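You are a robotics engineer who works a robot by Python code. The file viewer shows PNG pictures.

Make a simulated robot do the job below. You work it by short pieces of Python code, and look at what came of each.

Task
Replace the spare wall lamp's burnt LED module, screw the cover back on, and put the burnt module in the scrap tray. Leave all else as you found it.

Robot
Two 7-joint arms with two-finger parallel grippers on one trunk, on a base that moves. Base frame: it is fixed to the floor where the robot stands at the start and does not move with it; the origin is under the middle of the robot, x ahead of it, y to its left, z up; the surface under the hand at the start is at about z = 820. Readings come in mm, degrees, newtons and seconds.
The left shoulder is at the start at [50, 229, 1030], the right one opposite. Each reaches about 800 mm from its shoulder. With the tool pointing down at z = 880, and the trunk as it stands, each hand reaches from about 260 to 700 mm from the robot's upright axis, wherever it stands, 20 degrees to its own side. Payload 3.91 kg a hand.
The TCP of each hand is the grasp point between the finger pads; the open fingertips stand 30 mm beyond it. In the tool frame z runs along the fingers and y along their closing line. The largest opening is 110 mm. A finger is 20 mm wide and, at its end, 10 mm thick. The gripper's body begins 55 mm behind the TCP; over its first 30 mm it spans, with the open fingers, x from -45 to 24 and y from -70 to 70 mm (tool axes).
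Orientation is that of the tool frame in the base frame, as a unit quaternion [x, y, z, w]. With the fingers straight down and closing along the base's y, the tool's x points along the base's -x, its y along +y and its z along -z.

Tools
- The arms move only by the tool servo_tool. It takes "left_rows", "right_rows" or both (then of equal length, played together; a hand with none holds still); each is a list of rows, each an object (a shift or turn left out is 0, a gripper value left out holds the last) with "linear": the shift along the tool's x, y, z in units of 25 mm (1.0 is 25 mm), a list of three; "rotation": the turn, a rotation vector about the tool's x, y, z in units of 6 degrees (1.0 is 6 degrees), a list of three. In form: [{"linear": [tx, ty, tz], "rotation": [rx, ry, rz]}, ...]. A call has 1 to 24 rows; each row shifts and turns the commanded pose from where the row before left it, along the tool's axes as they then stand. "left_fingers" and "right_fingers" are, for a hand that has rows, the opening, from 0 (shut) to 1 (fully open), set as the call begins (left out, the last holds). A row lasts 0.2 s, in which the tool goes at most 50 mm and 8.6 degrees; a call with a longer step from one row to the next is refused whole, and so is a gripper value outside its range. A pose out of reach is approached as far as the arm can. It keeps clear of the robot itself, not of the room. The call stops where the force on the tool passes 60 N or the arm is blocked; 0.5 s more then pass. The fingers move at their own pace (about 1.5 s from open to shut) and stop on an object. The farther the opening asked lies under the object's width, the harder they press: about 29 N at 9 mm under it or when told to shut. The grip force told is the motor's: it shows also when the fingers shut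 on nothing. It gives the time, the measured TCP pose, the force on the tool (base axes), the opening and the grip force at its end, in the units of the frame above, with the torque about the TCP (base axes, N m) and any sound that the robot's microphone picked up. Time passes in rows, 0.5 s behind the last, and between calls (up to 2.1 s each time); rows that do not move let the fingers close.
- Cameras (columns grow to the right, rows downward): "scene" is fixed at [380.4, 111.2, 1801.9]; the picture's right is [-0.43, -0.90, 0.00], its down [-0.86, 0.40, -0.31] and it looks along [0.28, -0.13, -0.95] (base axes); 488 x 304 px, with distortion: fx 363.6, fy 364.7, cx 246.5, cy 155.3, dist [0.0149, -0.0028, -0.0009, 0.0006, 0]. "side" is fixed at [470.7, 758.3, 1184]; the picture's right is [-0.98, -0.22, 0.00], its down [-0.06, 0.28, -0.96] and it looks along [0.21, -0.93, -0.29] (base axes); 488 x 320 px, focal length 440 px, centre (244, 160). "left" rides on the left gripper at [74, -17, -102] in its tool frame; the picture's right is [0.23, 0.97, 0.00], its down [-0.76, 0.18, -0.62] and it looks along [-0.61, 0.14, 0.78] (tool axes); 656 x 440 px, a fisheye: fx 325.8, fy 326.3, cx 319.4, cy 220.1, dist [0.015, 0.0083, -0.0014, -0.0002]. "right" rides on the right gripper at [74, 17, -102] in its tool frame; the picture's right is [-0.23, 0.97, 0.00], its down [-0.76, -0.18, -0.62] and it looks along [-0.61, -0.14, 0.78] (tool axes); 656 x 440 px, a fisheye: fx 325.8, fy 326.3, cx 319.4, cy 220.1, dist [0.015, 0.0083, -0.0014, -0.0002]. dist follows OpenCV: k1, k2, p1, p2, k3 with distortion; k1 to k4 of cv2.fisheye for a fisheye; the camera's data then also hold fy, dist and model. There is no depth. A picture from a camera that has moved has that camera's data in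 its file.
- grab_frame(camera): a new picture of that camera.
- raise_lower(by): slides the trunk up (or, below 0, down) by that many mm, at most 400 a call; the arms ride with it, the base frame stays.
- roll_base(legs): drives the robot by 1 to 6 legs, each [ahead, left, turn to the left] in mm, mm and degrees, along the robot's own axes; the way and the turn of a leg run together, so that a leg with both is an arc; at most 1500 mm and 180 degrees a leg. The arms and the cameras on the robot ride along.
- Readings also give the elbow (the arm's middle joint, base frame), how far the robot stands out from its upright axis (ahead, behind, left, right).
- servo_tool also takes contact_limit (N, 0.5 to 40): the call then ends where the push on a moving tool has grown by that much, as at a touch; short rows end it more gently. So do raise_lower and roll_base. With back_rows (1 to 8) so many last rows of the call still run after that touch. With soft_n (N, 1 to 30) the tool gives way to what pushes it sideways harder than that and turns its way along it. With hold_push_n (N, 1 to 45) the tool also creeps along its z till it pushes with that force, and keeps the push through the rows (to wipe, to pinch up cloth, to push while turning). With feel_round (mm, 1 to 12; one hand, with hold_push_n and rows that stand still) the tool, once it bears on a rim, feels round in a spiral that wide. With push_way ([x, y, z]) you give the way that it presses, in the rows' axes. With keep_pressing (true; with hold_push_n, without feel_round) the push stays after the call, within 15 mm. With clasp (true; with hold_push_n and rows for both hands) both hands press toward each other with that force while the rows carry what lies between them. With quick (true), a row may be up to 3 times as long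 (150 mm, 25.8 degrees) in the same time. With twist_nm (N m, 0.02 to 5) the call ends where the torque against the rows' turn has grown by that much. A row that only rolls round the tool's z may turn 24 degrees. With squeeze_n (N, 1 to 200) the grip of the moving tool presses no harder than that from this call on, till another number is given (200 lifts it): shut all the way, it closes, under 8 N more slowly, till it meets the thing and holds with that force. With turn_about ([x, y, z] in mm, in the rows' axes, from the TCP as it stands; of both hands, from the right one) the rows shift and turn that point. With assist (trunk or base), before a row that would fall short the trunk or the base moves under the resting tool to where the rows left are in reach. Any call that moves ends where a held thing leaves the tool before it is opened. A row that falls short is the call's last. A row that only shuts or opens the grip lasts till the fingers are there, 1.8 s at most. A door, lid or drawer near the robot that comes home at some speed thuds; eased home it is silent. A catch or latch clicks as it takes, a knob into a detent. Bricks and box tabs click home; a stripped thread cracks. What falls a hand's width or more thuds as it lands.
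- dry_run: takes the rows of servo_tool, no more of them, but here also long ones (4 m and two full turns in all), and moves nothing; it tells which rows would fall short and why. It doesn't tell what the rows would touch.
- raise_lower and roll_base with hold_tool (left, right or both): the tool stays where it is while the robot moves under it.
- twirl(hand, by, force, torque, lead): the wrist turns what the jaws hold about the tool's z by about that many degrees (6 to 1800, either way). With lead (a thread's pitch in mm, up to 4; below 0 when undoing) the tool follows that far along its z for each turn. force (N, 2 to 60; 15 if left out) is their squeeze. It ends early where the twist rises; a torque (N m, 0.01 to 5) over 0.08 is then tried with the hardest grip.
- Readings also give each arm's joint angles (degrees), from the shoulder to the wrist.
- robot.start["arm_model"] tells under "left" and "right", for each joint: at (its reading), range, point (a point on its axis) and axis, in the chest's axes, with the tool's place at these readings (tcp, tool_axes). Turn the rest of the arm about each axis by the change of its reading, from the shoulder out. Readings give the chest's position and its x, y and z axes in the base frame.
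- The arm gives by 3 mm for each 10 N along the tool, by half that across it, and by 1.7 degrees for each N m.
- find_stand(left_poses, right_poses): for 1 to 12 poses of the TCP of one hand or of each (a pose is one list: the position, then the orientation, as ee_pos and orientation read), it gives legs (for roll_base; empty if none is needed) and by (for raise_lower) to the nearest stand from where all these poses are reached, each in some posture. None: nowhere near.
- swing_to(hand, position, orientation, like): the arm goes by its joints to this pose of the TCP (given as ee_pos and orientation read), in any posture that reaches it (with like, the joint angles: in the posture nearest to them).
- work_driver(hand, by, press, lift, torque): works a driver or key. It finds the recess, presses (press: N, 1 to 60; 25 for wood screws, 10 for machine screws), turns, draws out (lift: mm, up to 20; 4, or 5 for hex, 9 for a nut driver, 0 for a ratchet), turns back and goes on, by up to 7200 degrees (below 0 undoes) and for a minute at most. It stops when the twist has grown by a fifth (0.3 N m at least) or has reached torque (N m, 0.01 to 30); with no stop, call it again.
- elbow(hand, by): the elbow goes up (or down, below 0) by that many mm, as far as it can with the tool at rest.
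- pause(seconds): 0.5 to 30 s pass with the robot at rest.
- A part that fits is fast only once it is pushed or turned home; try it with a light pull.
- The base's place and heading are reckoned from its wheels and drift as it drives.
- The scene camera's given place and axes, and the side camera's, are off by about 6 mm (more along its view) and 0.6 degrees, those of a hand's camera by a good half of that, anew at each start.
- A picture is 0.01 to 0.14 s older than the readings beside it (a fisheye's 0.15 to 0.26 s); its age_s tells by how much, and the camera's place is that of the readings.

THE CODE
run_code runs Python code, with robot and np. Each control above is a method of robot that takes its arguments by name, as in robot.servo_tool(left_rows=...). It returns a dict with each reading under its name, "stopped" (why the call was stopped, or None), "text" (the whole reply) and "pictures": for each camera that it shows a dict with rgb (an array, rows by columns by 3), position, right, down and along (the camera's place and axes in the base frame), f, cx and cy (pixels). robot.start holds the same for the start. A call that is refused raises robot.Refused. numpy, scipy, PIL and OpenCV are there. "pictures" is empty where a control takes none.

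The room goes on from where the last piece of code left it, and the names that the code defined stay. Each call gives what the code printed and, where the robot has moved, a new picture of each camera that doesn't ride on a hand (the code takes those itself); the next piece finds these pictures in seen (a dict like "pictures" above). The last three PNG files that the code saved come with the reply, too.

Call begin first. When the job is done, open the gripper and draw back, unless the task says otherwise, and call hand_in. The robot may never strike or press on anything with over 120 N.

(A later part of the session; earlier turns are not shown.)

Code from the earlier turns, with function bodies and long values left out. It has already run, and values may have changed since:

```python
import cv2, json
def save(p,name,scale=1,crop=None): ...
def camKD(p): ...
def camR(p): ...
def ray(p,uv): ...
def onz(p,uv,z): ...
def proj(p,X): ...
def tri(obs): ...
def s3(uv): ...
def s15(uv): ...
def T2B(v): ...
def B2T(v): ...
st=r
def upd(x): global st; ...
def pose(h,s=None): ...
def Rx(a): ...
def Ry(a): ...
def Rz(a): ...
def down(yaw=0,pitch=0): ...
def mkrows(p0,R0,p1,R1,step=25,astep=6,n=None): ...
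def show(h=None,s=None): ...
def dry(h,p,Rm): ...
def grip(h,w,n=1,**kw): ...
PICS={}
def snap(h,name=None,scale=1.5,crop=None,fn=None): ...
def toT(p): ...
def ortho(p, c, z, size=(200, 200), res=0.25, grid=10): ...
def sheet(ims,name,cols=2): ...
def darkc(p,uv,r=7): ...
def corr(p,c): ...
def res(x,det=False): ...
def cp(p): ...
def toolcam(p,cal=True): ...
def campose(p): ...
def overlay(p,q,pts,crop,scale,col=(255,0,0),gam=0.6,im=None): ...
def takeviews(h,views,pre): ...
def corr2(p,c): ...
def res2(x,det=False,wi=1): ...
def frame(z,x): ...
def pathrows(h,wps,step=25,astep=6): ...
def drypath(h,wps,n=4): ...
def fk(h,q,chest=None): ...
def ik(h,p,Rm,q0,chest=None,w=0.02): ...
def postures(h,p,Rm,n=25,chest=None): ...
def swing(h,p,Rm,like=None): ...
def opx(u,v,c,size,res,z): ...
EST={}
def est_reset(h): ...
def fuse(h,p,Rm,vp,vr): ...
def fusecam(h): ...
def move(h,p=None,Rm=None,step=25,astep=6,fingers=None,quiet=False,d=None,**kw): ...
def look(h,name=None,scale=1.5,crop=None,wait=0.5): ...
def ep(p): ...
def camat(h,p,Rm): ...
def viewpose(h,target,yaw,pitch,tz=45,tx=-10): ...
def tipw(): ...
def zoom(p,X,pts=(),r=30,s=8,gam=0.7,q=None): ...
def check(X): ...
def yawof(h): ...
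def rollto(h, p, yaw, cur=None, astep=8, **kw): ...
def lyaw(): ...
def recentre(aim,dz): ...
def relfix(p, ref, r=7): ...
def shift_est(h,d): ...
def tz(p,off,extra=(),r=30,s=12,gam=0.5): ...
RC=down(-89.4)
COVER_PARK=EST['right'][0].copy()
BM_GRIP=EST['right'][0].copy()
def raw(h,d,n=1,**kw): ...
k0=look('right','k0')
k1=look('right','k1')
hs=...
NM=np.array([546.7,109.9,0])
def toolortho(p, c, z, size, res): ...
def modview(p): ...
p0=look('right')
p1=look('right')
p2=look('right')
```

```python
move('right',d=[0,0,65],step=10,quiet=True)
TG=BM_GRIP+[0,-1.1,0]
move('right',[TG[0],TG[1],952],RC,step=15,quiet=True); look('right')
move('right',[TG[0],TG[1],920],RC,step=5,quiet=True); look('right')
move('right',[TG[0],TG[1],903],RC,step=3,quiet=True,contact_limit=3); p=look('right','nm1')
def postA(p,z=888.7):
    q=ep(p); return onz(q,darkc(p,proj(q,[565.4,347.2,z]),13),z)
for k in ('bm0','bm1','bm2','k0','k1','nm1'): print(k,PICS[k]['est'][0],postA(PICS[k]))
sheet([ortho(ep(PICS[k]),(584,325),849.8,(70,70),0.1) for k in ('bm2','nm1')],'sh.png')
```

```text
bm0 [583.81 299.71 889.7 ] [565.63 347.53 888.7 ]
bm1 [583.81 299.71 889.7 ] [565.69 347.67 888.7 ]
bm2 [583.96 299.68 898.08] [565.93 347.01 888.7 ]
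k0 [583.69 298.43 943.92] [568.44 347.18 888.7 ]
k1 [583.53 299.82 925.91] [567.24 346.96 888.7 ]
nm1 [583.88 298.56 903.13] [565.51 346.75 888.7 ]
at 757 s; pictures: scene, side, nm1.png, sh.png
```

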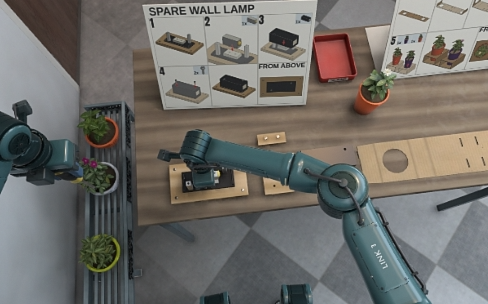

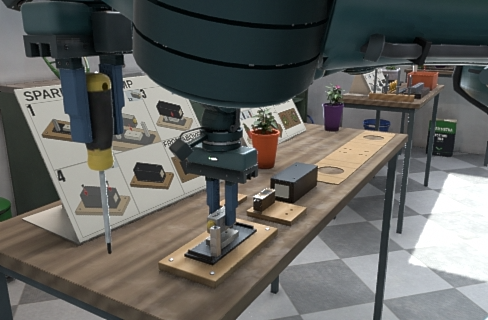

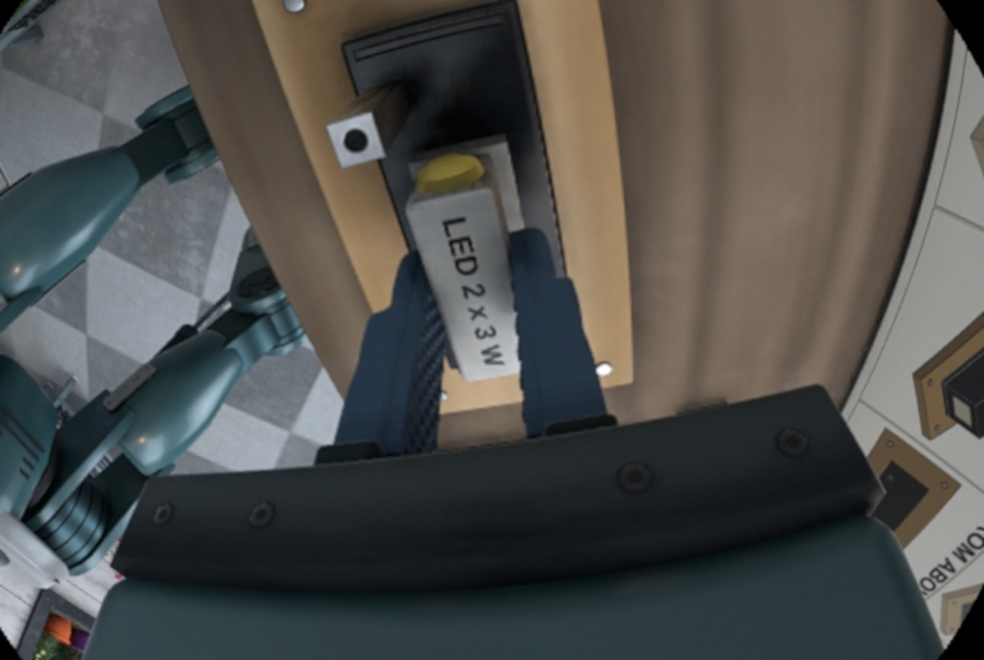

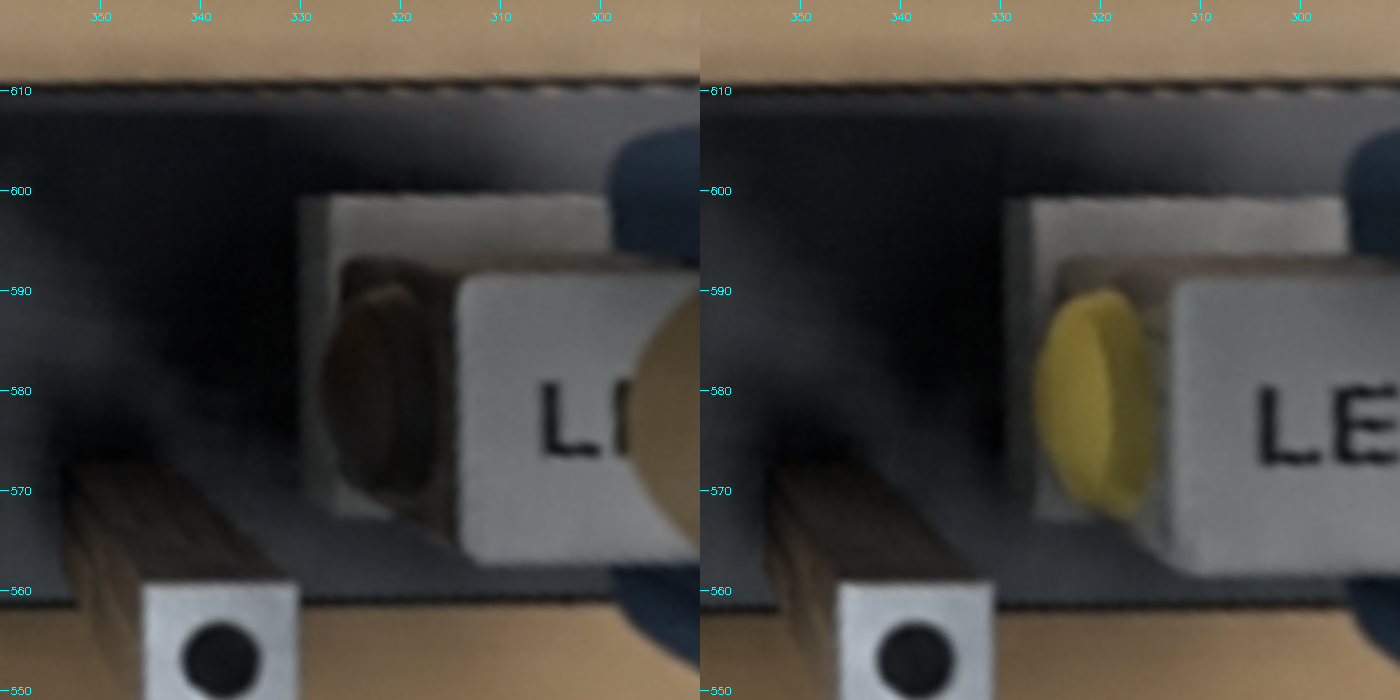

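```python
move('right',d=[-0.2,-0.4,-1],quiet=True)
for i in range(16):
    F=raw('right',[0,0,-1.0],2)
    if F[2]>6 or np.hypot(F[0],F[1])>5 or st['stopped']: break
p=snap('right','nm2')
```

```text
cmd [583.71 298.3  901.35] meas [583.18 299.49 902.4 ] F [ 0.2   0.11 -0.69] T [ 0.01 -0.01 -0.02] w 20.8 []
cmd [583.71 298.3  900.35] meas [584.13 297.91 901.9 ] F [-0.16 -0.1  -0.21] T [-0.03 -0.03  0.02] w 20.8 []
cmd [583.71 298.3  899.35] meas [583.46 298.01 900.  ] F [-0.79  0.43 -0.07] T [ 0.01 -0.02 -0.02] w 20.8 []
cmd [583.71 298.3  898.35] meas [583.46 298.01 899.9 ] F [-0.14  0.05 -0.62] T [ 0.01  0.   -0.01] w 20.8 []
cmd [583.71 298.3  897.35] meas [583.12 299.05 899.4 ] F [-2.19  0.01  1.08] T [-0.02  0.12 -0.02] w 20.8 []
cmd [583.71 298.3  896.35] meas [582.93 298.99 899.1 ] F [-0.92  0.08  2.14] T [-0.02  0.06 -0.02] w 20.8 []
cmd [583.71 298.3  895.35] meas [584.22 297.31 897.7 ] F [-1.02 -0.37  2.98] T [ 0.03  0.03 -0.02] w 20.8 []
cmd [583.71 298.3  894.35] meas [584.22 297.31 897.5 ] F [-0.75  0.15  3.92] T [-0.02  0.03 -0.01] w 20.8 []
cmd [583.71 298.3  893.35] meas [583.15 298.64 897.1 ] F [-0.73 -0.82  5.96] T [-0.01  0.03  0.02] w 20.8 []
cmd [583.71 298.3  892.35] meas [584.48 297.81 897.  ] F [-0.49  0.46  6.74] T [ 0.03  0.03 -0.03] w 20.8 []
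at 766 s; pictures: scene, side, nm2.png
```

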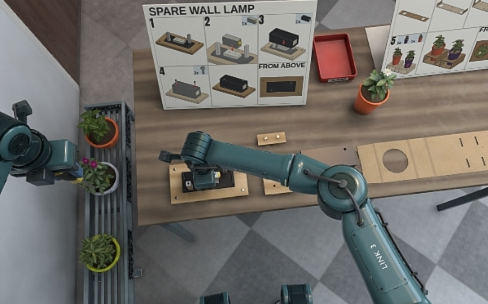

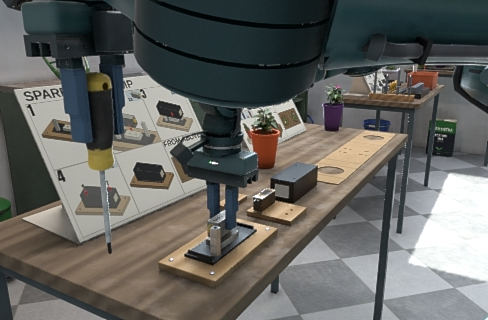

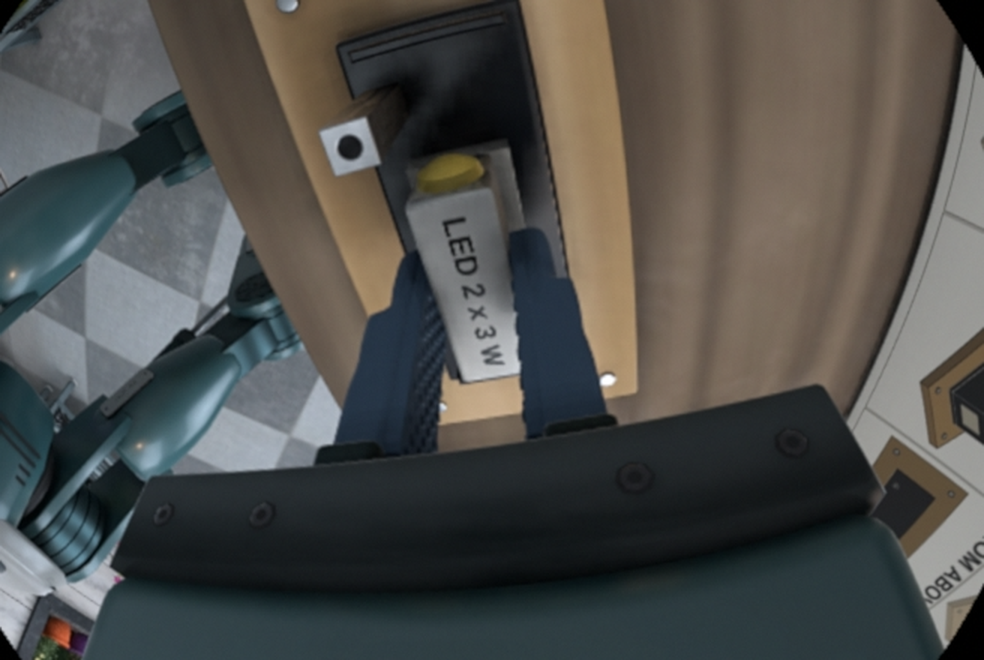

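```python
for i in range(14):
    F=raw('right',[0,0,-1.0],2)
    if F[2]>22 or np.hypot(F[0],F[1])>7 or st['stopped']: break
p=snap('right','nm3'); print(campose(p)[0])
```

```text
cmd [583.71 298.3  891.35] meas [584.48 297.81 896.8 ] F [-0.62  0.56  8.08] T [ 0.04  0.03 -0.03] w 20.8 []
cmd [583.71 298.3  890.35] meas [584.54 297.94 896.7 ] F [-1.15 -0.5   8.31] T [-0.01  0.08  0.  ] w 20.8 []
cmd [583.71 298.3  889.35] meas [583.91 299.84 896.4 ] F [-1.6  -1.1  10.16] T [-0.04  0.09  0.01] w 20.8 []
cmd [583.71 298.3  888.35] meas [584.67 298.83 894.6 ] F [-1.76 -2.04 12.42] T [-0.03  0.08  0.04] w 20.8 []
cmd [583.71 298.3  887.35] meas [584.22 299.52 894.  ] F [-2.53 -0.08  9.48] T [ 0.04  0.1  -0.05] w 20.8 []
cmd [583.71 298.3  886.35] meas [583.18 298.54 892.4 ] F [-1.08  0.02  9.25] T [0.03 0.07 0.  ] w 20.8 ['heard: snap']
cmd [583.71 298.3  885.35] meas [584.29 299.33 891.4 ] F [-2.26  0.17 10.47] T [ 0.02  0.1  -0.05] w 20.8 []
cmd [583.71 298.3  884.35] meas [584.29 299.33 891.4 ] F [-2.49  0.56 10.51] T [-0.03  0.06 -0.01] w 20.8 []
cmd [583.71 298.3  883.35] meas [584.19 299.3  891.3 ] F [-1.08 -0.11 11.94] T [-0.04  0.02  0.02] w 20.8 []
cmd [583.71 298.3  882.35] meas [584.26 299.43 891.3 ] F [-2.54  0.04 14.69] T [-0.06  0.11  0.02] w 20.8 []
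cmd [583.71 298.3  881.35] meas [584.16 299.4  891.3 ] F [-0.76 -0.47 16.3 ] T [-0.13  0.08  0.01] w 20.8 []
cmd [583.71 298.3  880.35] meas [584.16 299.4  891.3 ] F [-1.79 -3.12 18.59] T [-0.07  0.12  0.01] w 20.8 []
cmd [583.71 298.3  879.35] meas [584.16 299.4  891.3 ] F [-1.37 -1.31 22.35] T [-0.14  0.11 -0.01] w 20.8 []
[583.01 298.48 891.09]
at 778 s; pictures: scene, side, nm3.png
```

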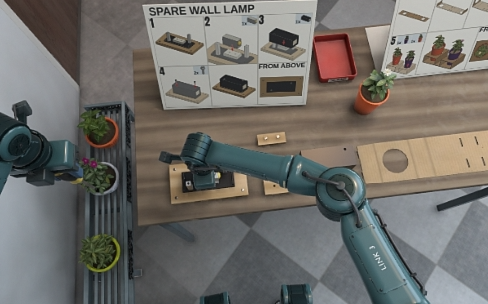

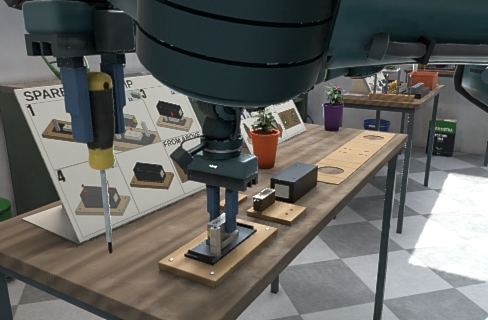

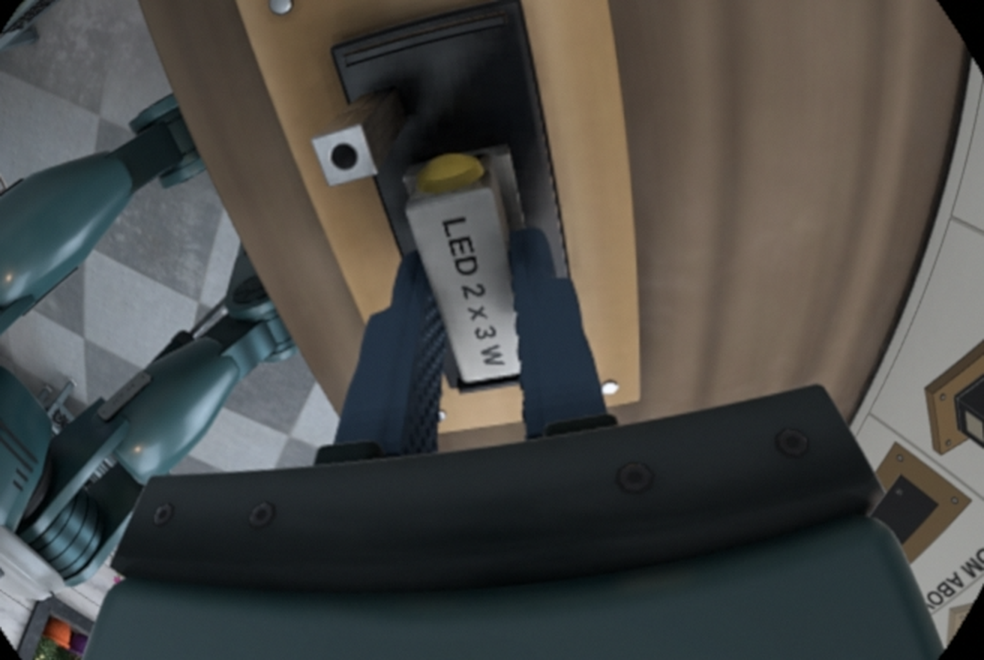

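```python
F=raw('right',[0,0,6],3)
for i in range(10):
    F=raw('right',[0,0,1.0],2)
    if F[2]<-4 or st['stopped']: break
for i in range(6):
    F=raw('right',[0,0,-1.0],2)
    if F[2]>3: break
F=raw('right',[0,0,0.7],2)
grip('right',36,n=3); est_reset('right'); p0=look('right','nm4')
move('right',d=[0,0,50],step=8,quiet=True)
move('right',[584,290,950],down(-45),quiet=True,astep=8,fingers=1)
move('right',[584,290,950],down(0),quiet=True,astep=8); p1=look('right','nm5')
sheet([ortho(ep(PICS[k]),(584,300),881.5,(70,120),0.17) for k in ('m2','nm5')],'sh.png')
```

```text
cmd [583.71 298.3  885.35] meas [584.16 299.4  891.3 ] F [-0.79  0.42  9.52] T [-0.06  0.03  0.02] w 20.8 []
cmd [583.71 298.3  886.35] meas [584.16 299.4  891.3 ] F [-0.42  1.24  5.67] T [-0.07  0.01  0.03] w 20.8 []
cmd [583.71 298.3  887.35] meas [584.16 299.4  891.3 ] F [1.8  2.02 5.85] T [-0.03  0.    0.04] w 20.8 []
cmd [583.71 298.3  888.35] meas [584.16 299.4  891.3 ] F [2.02 2.   3.25] T [-0.01 -0.    0.01] w 20.8 []
cmd [583.71 298.3  889.35] meas [584.16 299.4  891.3 ] F [ 0.24 -0.19  2.55] T [ 0.03 -0.07 -0.04] w 20.8 []
cmd [583.71 298.3  890.35] meas [584.16 299.4  891.3 ] F [ 0.47  1.85 -1.66] T [ 0.04 -0.05 -0.04] w 20.8 []
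cmd [583.71 298.3  891.35] meas [584.16 299.4  891.3 ] F [ 0.81  2.77 -1.93] T [ 0.01 -0.07 -0.03] w 20.8 []
cmd [583.71 298.3  892.35] meas [584.16 299.4  891.3 ] F [ 1.14  2.91 -4.13] T [ 0.03 -0.06 -0.01] w 20.8 []
cmd [583.71 298.3  891.35] meas [584.16 299.4  891.3 ] F [ 1.02  2.91 -4.02] T [ 0.04 -0.04  0.02] w 20.8 []
cmd [583.71 298.3  890.35] meas [584.29 299.33 891.3 ] F [-1.08  2.7  -1.87] T [-0.01  0.02 -0.03] w 20.8 []
cmd [583.71 298.3  889.35] meas [584.26 299.43 891.3 ] F [-0.9   0.32  2.35] T [ 0.    0.03 -0.01] w 20.8 []
cmd [583.71 298.3  888.35] meas [584.16 299.4  891.3 ] F [-0.01  1.39  4.04] T [-0.01 -0.01 -0.02] w 20.8 []
cmd [583.71 298.3  889.05] meas [584.26 299.43 891.3 ] F [-0.53 -0.28  4.28] T [ 0.04  0.01 -0.01] w 20.8 []
right t 791.4 p [584.38 299.36 891.3 ] z [-0.0, 0.003, -1.0] y [1.0, 0.01, -0.0] F [ 0.57  0.51 -0.6 ] T [-0.    0.04  0.05] w 35.8 g 0.1 q [81, -9, -101, 56, -92, 77, -24]
  > left_mean force: [0.09, -0.08, -0.6]
  > right_mean force: [0.01, -0.01, -0.05]
  > right joints allow a turn about the tool's z of: [200.0, -140.0]
at 797 s; pictures: scene, side, nm4.png, nm5.png, sh.png
```

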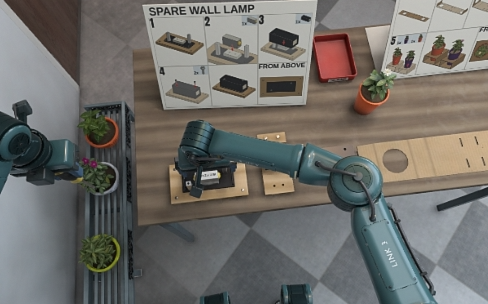

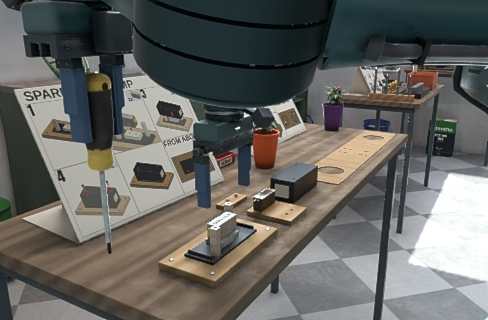

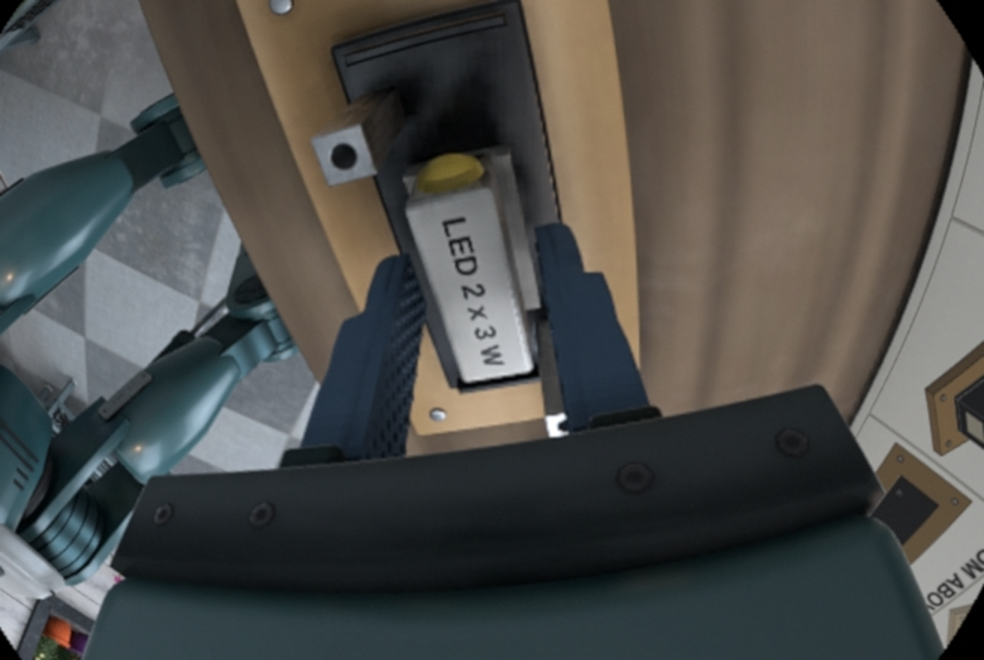

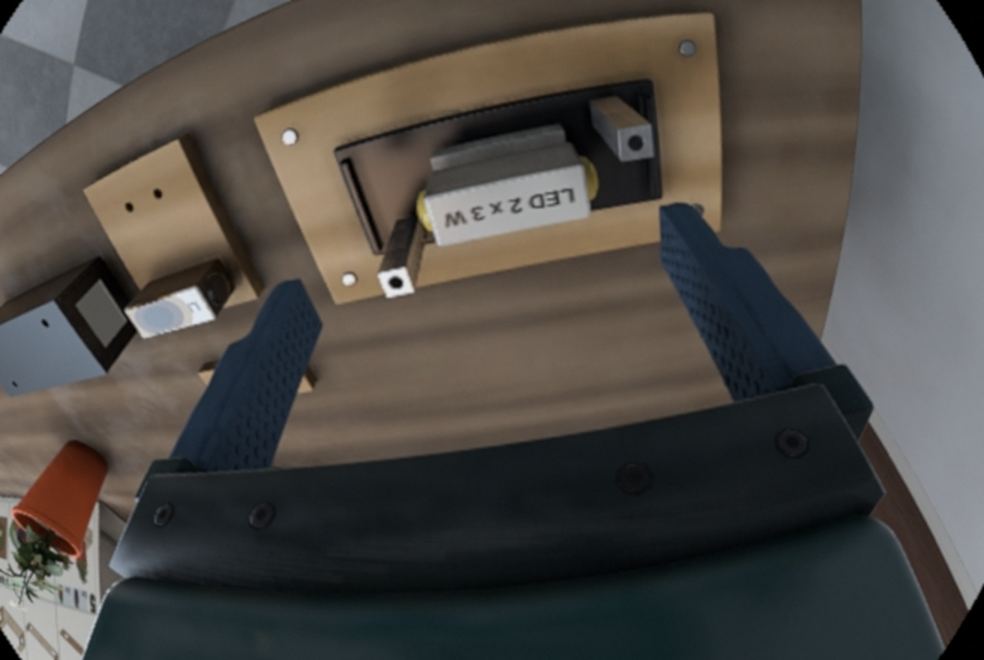

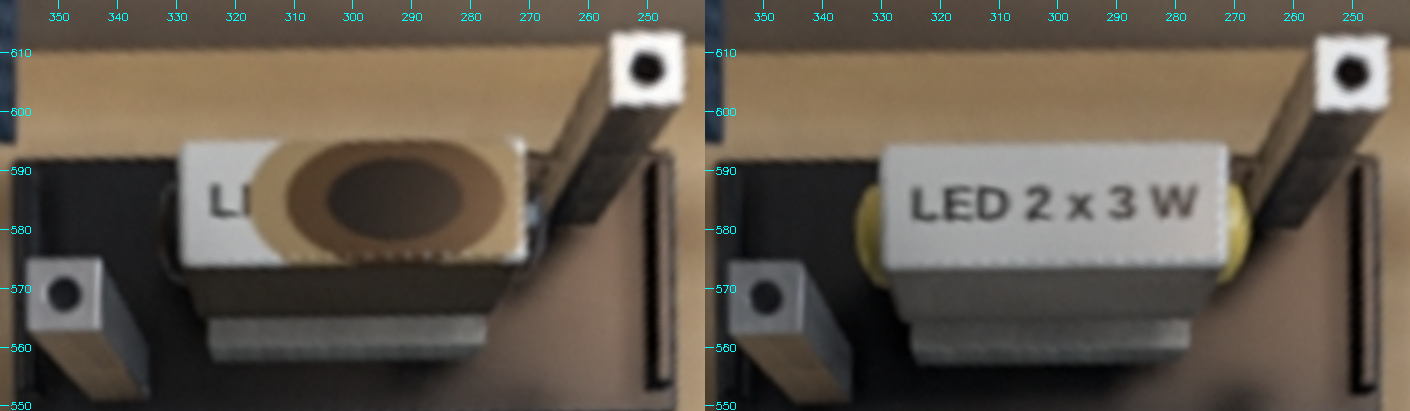

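```python
move('right',[590,150,965],down(-45),quiet=True,astep=8,fingers=76/110)
move('right',[COVER_PARK[0],COVER_PARK[1],950],RC,quiet=True,astep=8); look('right')
move('right',[COVER_PARK[0],COVER_PARK[1],910],RC,step=8,quiet=True); look('right')
move('right',COVER_PARK+[0,0,0.6],RC,step=4,quiet=True,contact_limit=4); p=look('right','cv0')
def covholes(p,z=5.8):
    q=toolcam(p); out=[]
    for uv,r in (((231.5,100.5),15),((376.5,277.5),10)):
        c=darkc(p,uv,r); out.append(np.r_[c,onz(q,c,z)[:2]])
    return np.array(out)
for k in ('cov_grip0','cov_up','cov_down','cv0'): print(k,covholes(PICS[k]).ravel())
def covview(p):
    im,f=toolortho(p,(10,0),5.8,(150,80),0.18)
    for a in ((47.8,-18.4),(-47.8,18.4)): cv2.circle(im,f(*a),18,(255,0,0),1)
    cv2.rectangle(im,f(70.7,-28.7),f(-70.7,28.7),(255,0,0),1); return im
sheet([covview(PICS[k]) for k in ('cov_grip0','cov_down','cv0')],'sh.png',3)
```

```text
cov_grip0 [230.12 102.12  48.17 -18.32 376.32 277.82 -46.32  17.71]
cov_up [231.46 101.13  48.37 -17.76 376.59 278.   -46.49  17.82]
cov_down [231.34 101.03  48.41 -17.79 376.69 278.06 -46.54  17.87]
cv0 [230.42 106.66  46.63 -18.76 377.01 285.8  -52.34  17.43]
at 806 s; pictures: scene, side, cv0.png, sh.png
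```

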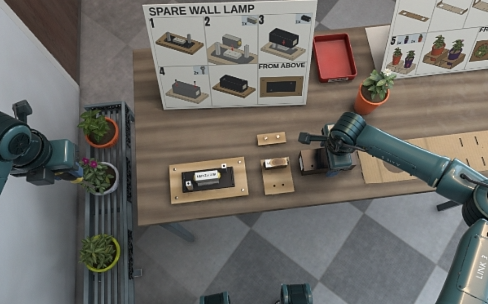

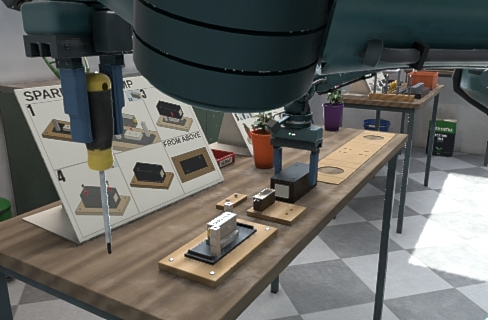

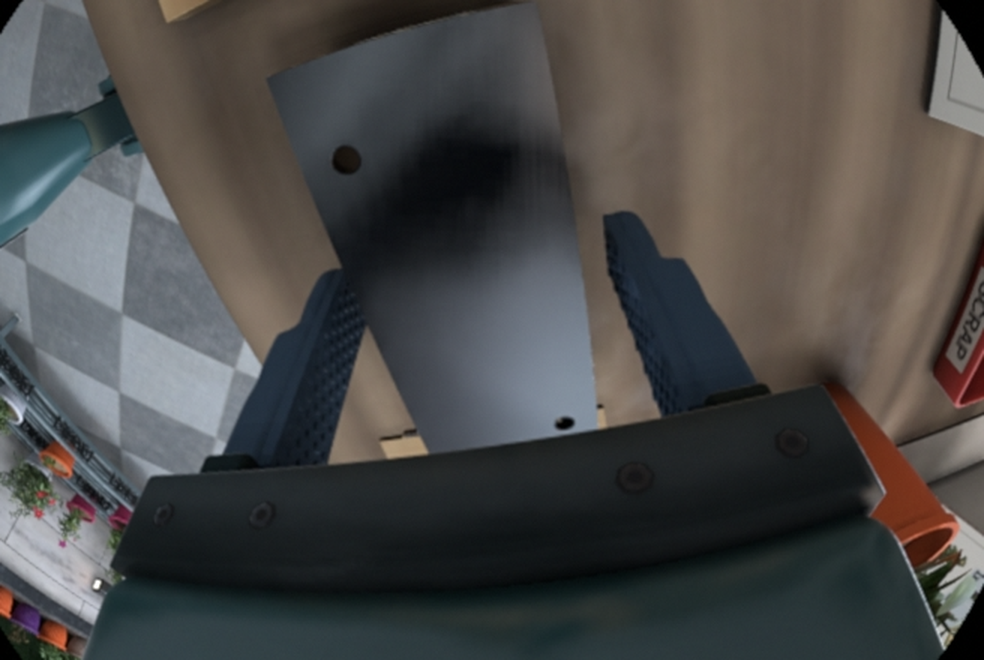

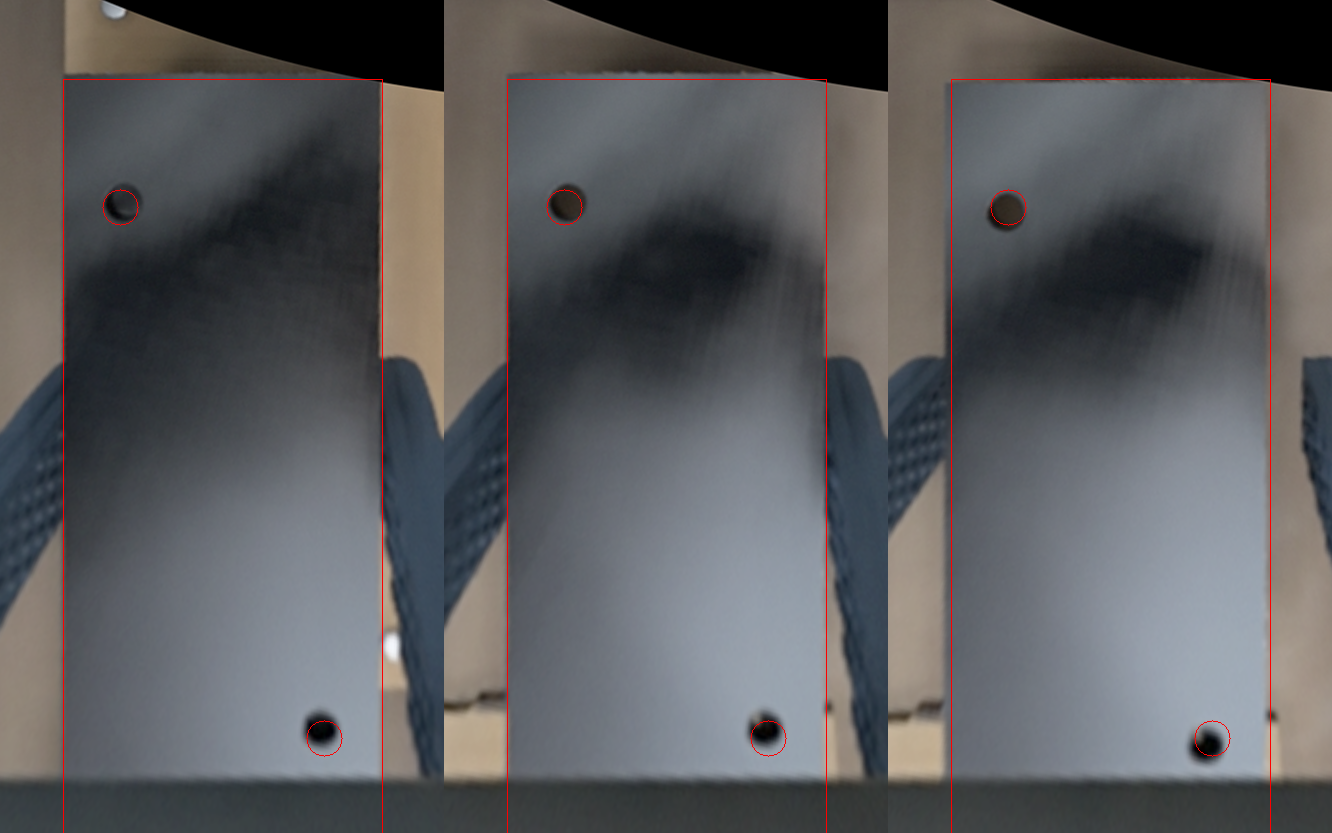

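```python
move('right',d=[-0.5,-1.2,1.0],quiet=True); p=look('right')
grip('right',0,n=6,squeeze_n=25); p1=look('right','cv1'); print(st['right_mean force'])
move('right',d=[0,0,20],step=4,quiet=True); p2=look('right','cv2'); print(st['right_mean force'])
for k in ('cov_up','cv1','cv2'): print(k,covholes(PICS[k]).ravel())
sheet([covview(PICS[k]) for k in ('cov_up','cv1','cv2')],'sh.png',3)
```

```text
right t 809.3 p [598.79 -31.61 878.4 ] z [0.002, 0.006, -1.0] y [1.0, 0.01, 0.002] F [ 0.25 -0.13 -0.1 ] T [-0.01  0.03  0.  ] w 57.8 g 23.3 q [82, 43, -102, 88, -95, 72, -44]
  > left_mean force: [0.23, -0.25, -0.77]
  > right_mean force: [-0.1, -0.34, 0.22]
  > right joints allow a turn about the tool's z of: [210.0, -120.0]
[0.1, -0.39, 0.19]
[-0.49, 0.11, -2.62]
cov_up [231.46 101.13  48.37 -17.76 376.59 278.   -46.49  17.82]
cv1 [231.2  100.14  48.72 -17.73 376.8  277.85 -46.41  17.94]
cv2 [231.32 100.2   48.69 -17.7  376.81 277.85 -46.4   17.94]
at 812 s; pictures: scene, side, cv1.png, cv2.png, sh.png
```

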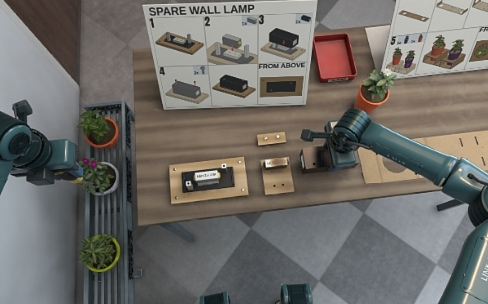

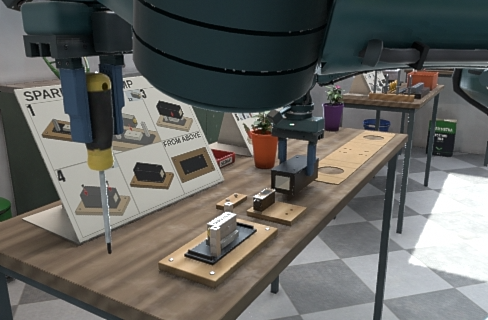

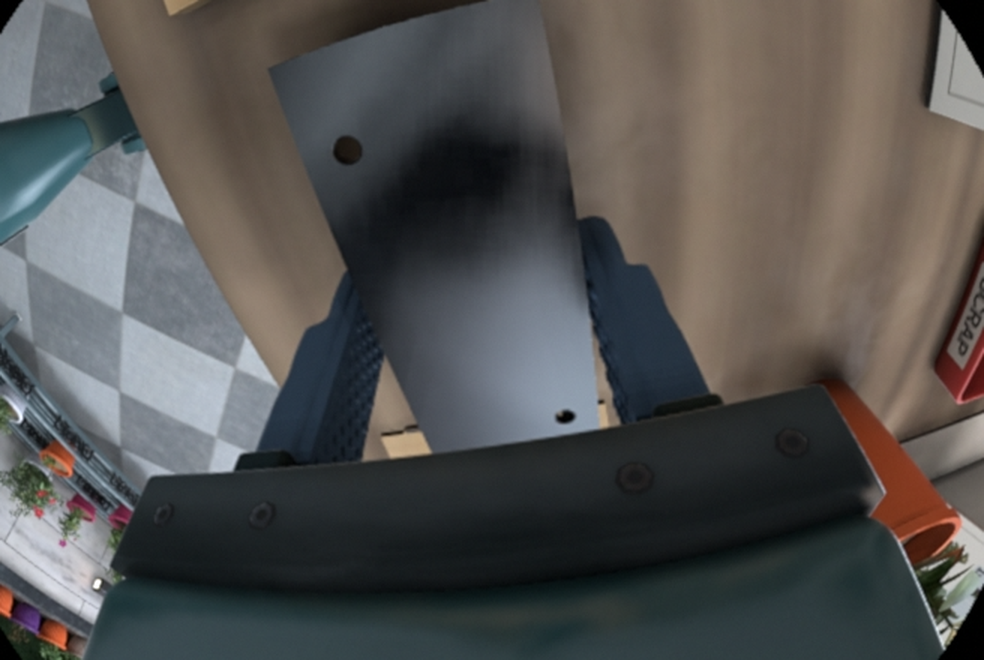

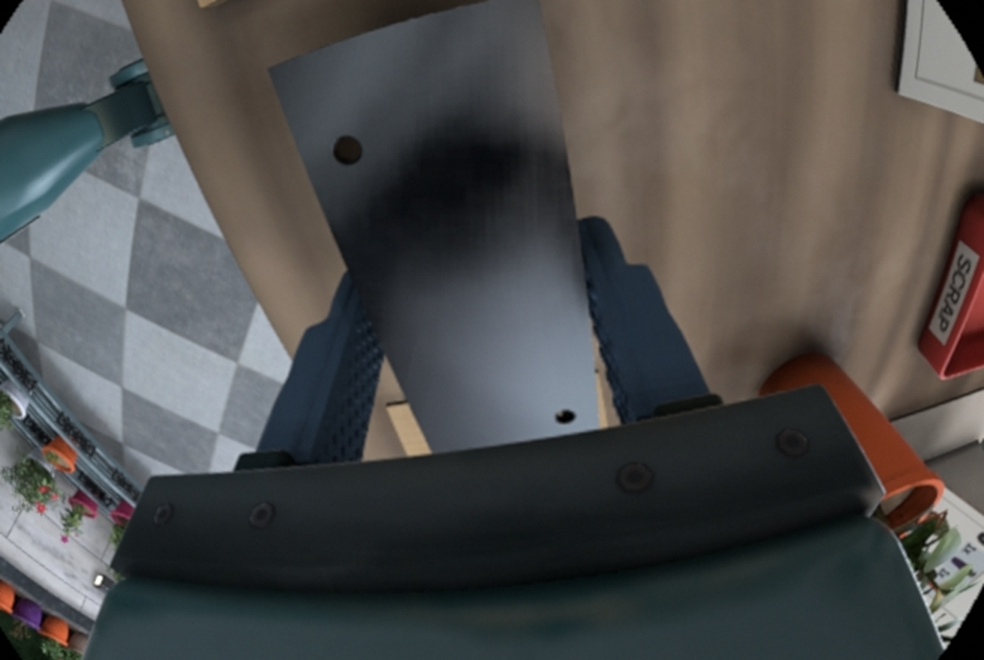

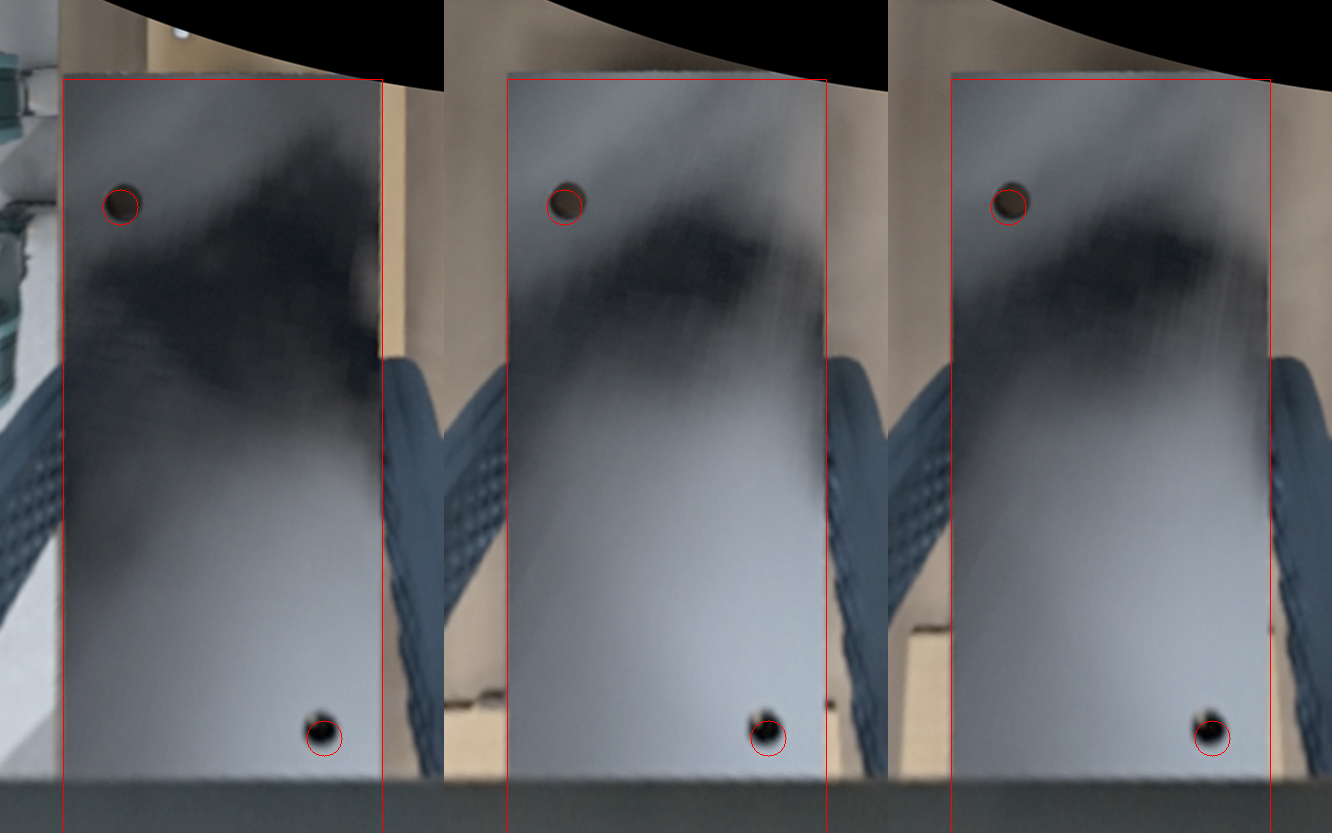

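```python
move('right',[600,-30,977],RC,step=12,quiet=True)
TGC=np.array([583.7,299.3,0])
move('right',TGC+[0,0,977],RC,step=15,quiet=True); p0=look('right','cv3')
move('right',TGC+[0,0,955],RC,step=4,quiet=True,contact_limit=3); p1=look('right','cv4')
def brightc(p,uv,r=8):
    q=dict(p); q['rgb']=255-np.asarray(p['rgb']).astype(float); return darkc(q,uv,r)
for k in ('cov_grip0','cov_up','cv3','cv4'): print(k,PICS[k]['est'][0])
sheet([ortho(ep(PICS[k]),(584,380),832,(130,70),0.17) for k in ('cov_up','cv3','cv4')],'sh.png',3)
```

```text
cov_grip0 [583.88 299.45 897.35]
cov_up [583.64 299.43 977.24]
cv3 [583.56 299.86 976.14]
cv4 [582.7  299.83 955.35]
at 821 s; pictures: scene, side, cv3.png, cv4.png, sh.png
```

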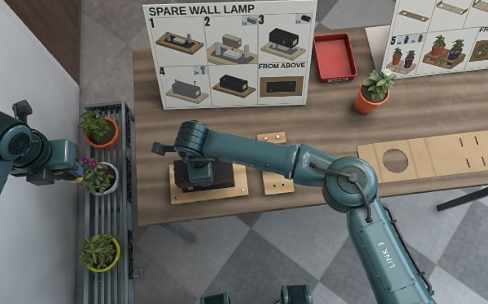

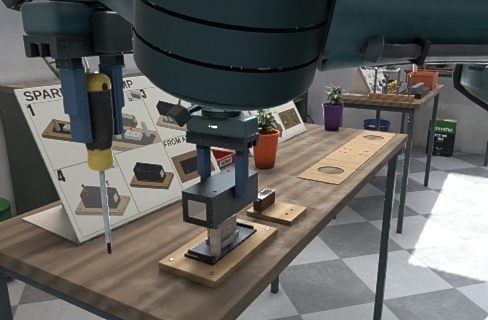

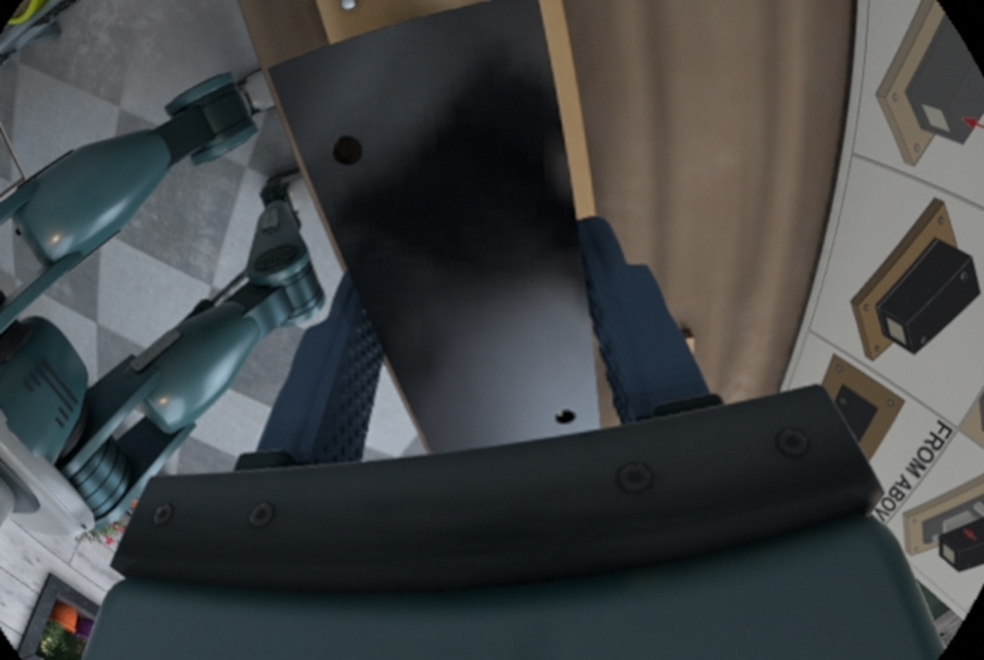

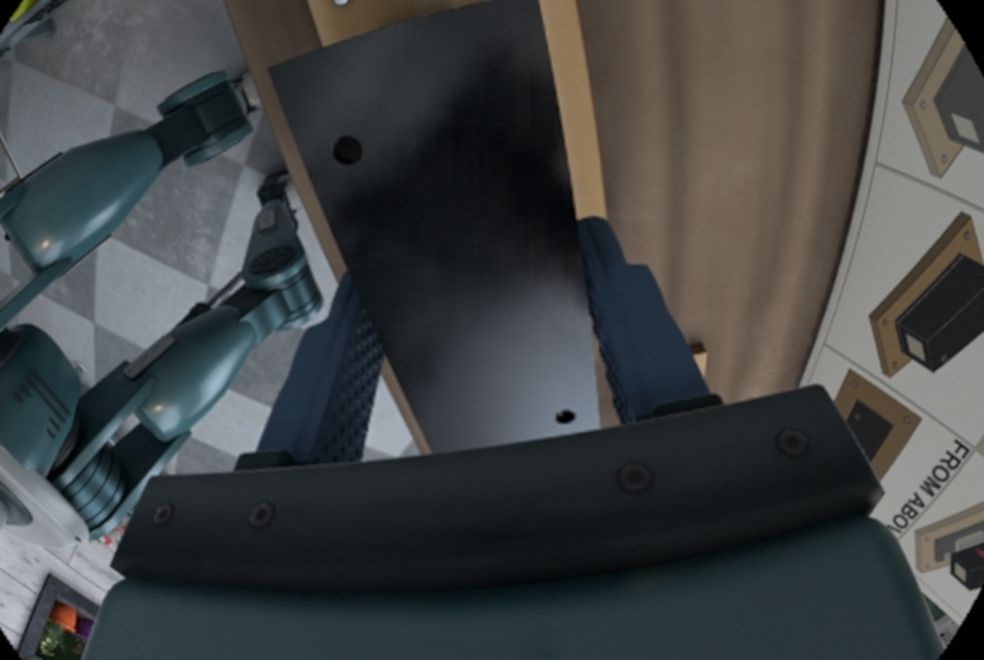

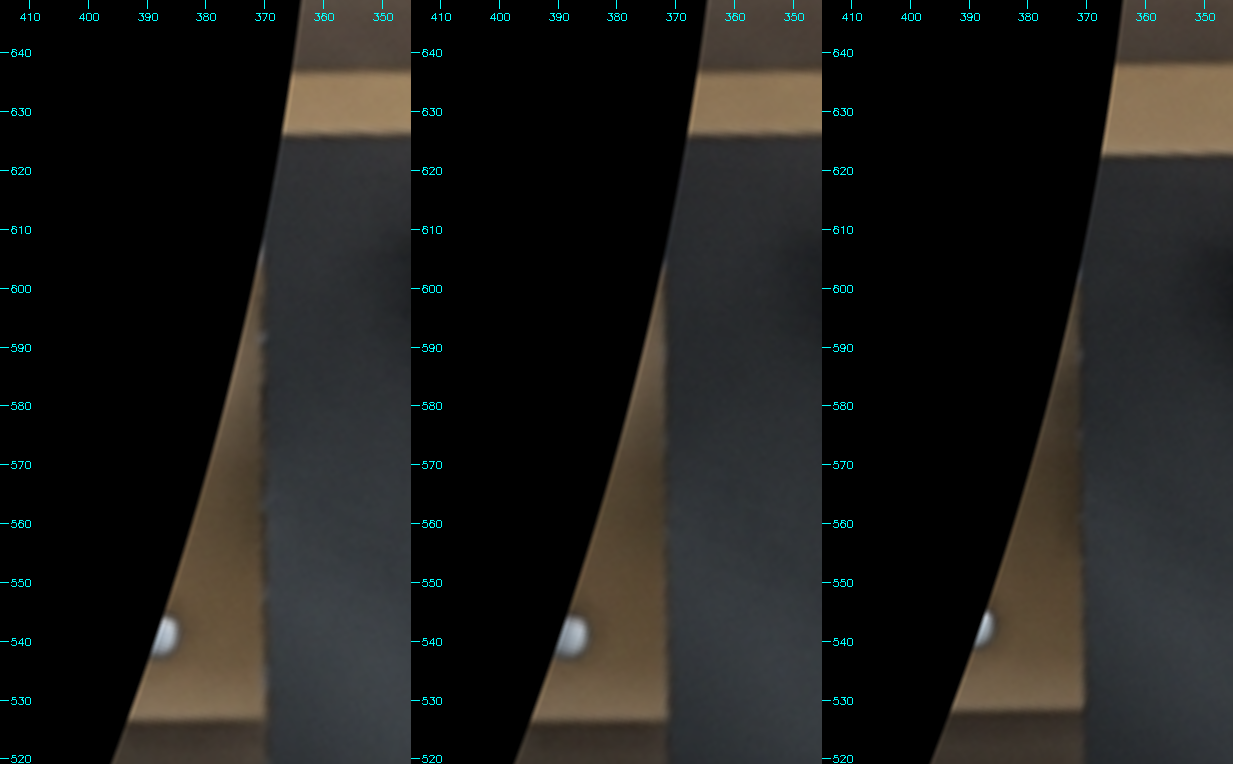

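```python
move('right',d=[1.5,-0.6,0],quiet=True); p1=look('right','cv4')
move('right',d=[0,0,-15],step=1.5,contact_limit=3); p2=look('right','cv5'); print(st['right_mean force'])
sheet([ortho(ep(PICS[k]),(584,380),832,(130,70),0.17) for k in ('cov_grip0','cv4','cv5')],'sh.png',3)
```

```text
right t 824.5 p [585.14 298.35 940.9 ] z [-0.0, -0.007, -1.0] y [1.0, 0.009, -0.0] F [ 0.35  0.54 -2.5 ] T [-0.01 -0.01  0.02] w 57.8 g 23.1 q [85, -8, -98, 59, -90, 82, -23]
  > right joints allow a turn about the tool's z of: [190.0, -140.0]
   est [584.24 298.97 940.58]
[-0.31, 0.25, -2.26]
at 825 s; pictures: scene, side, cv4.png, cv5.png, sh.png
```

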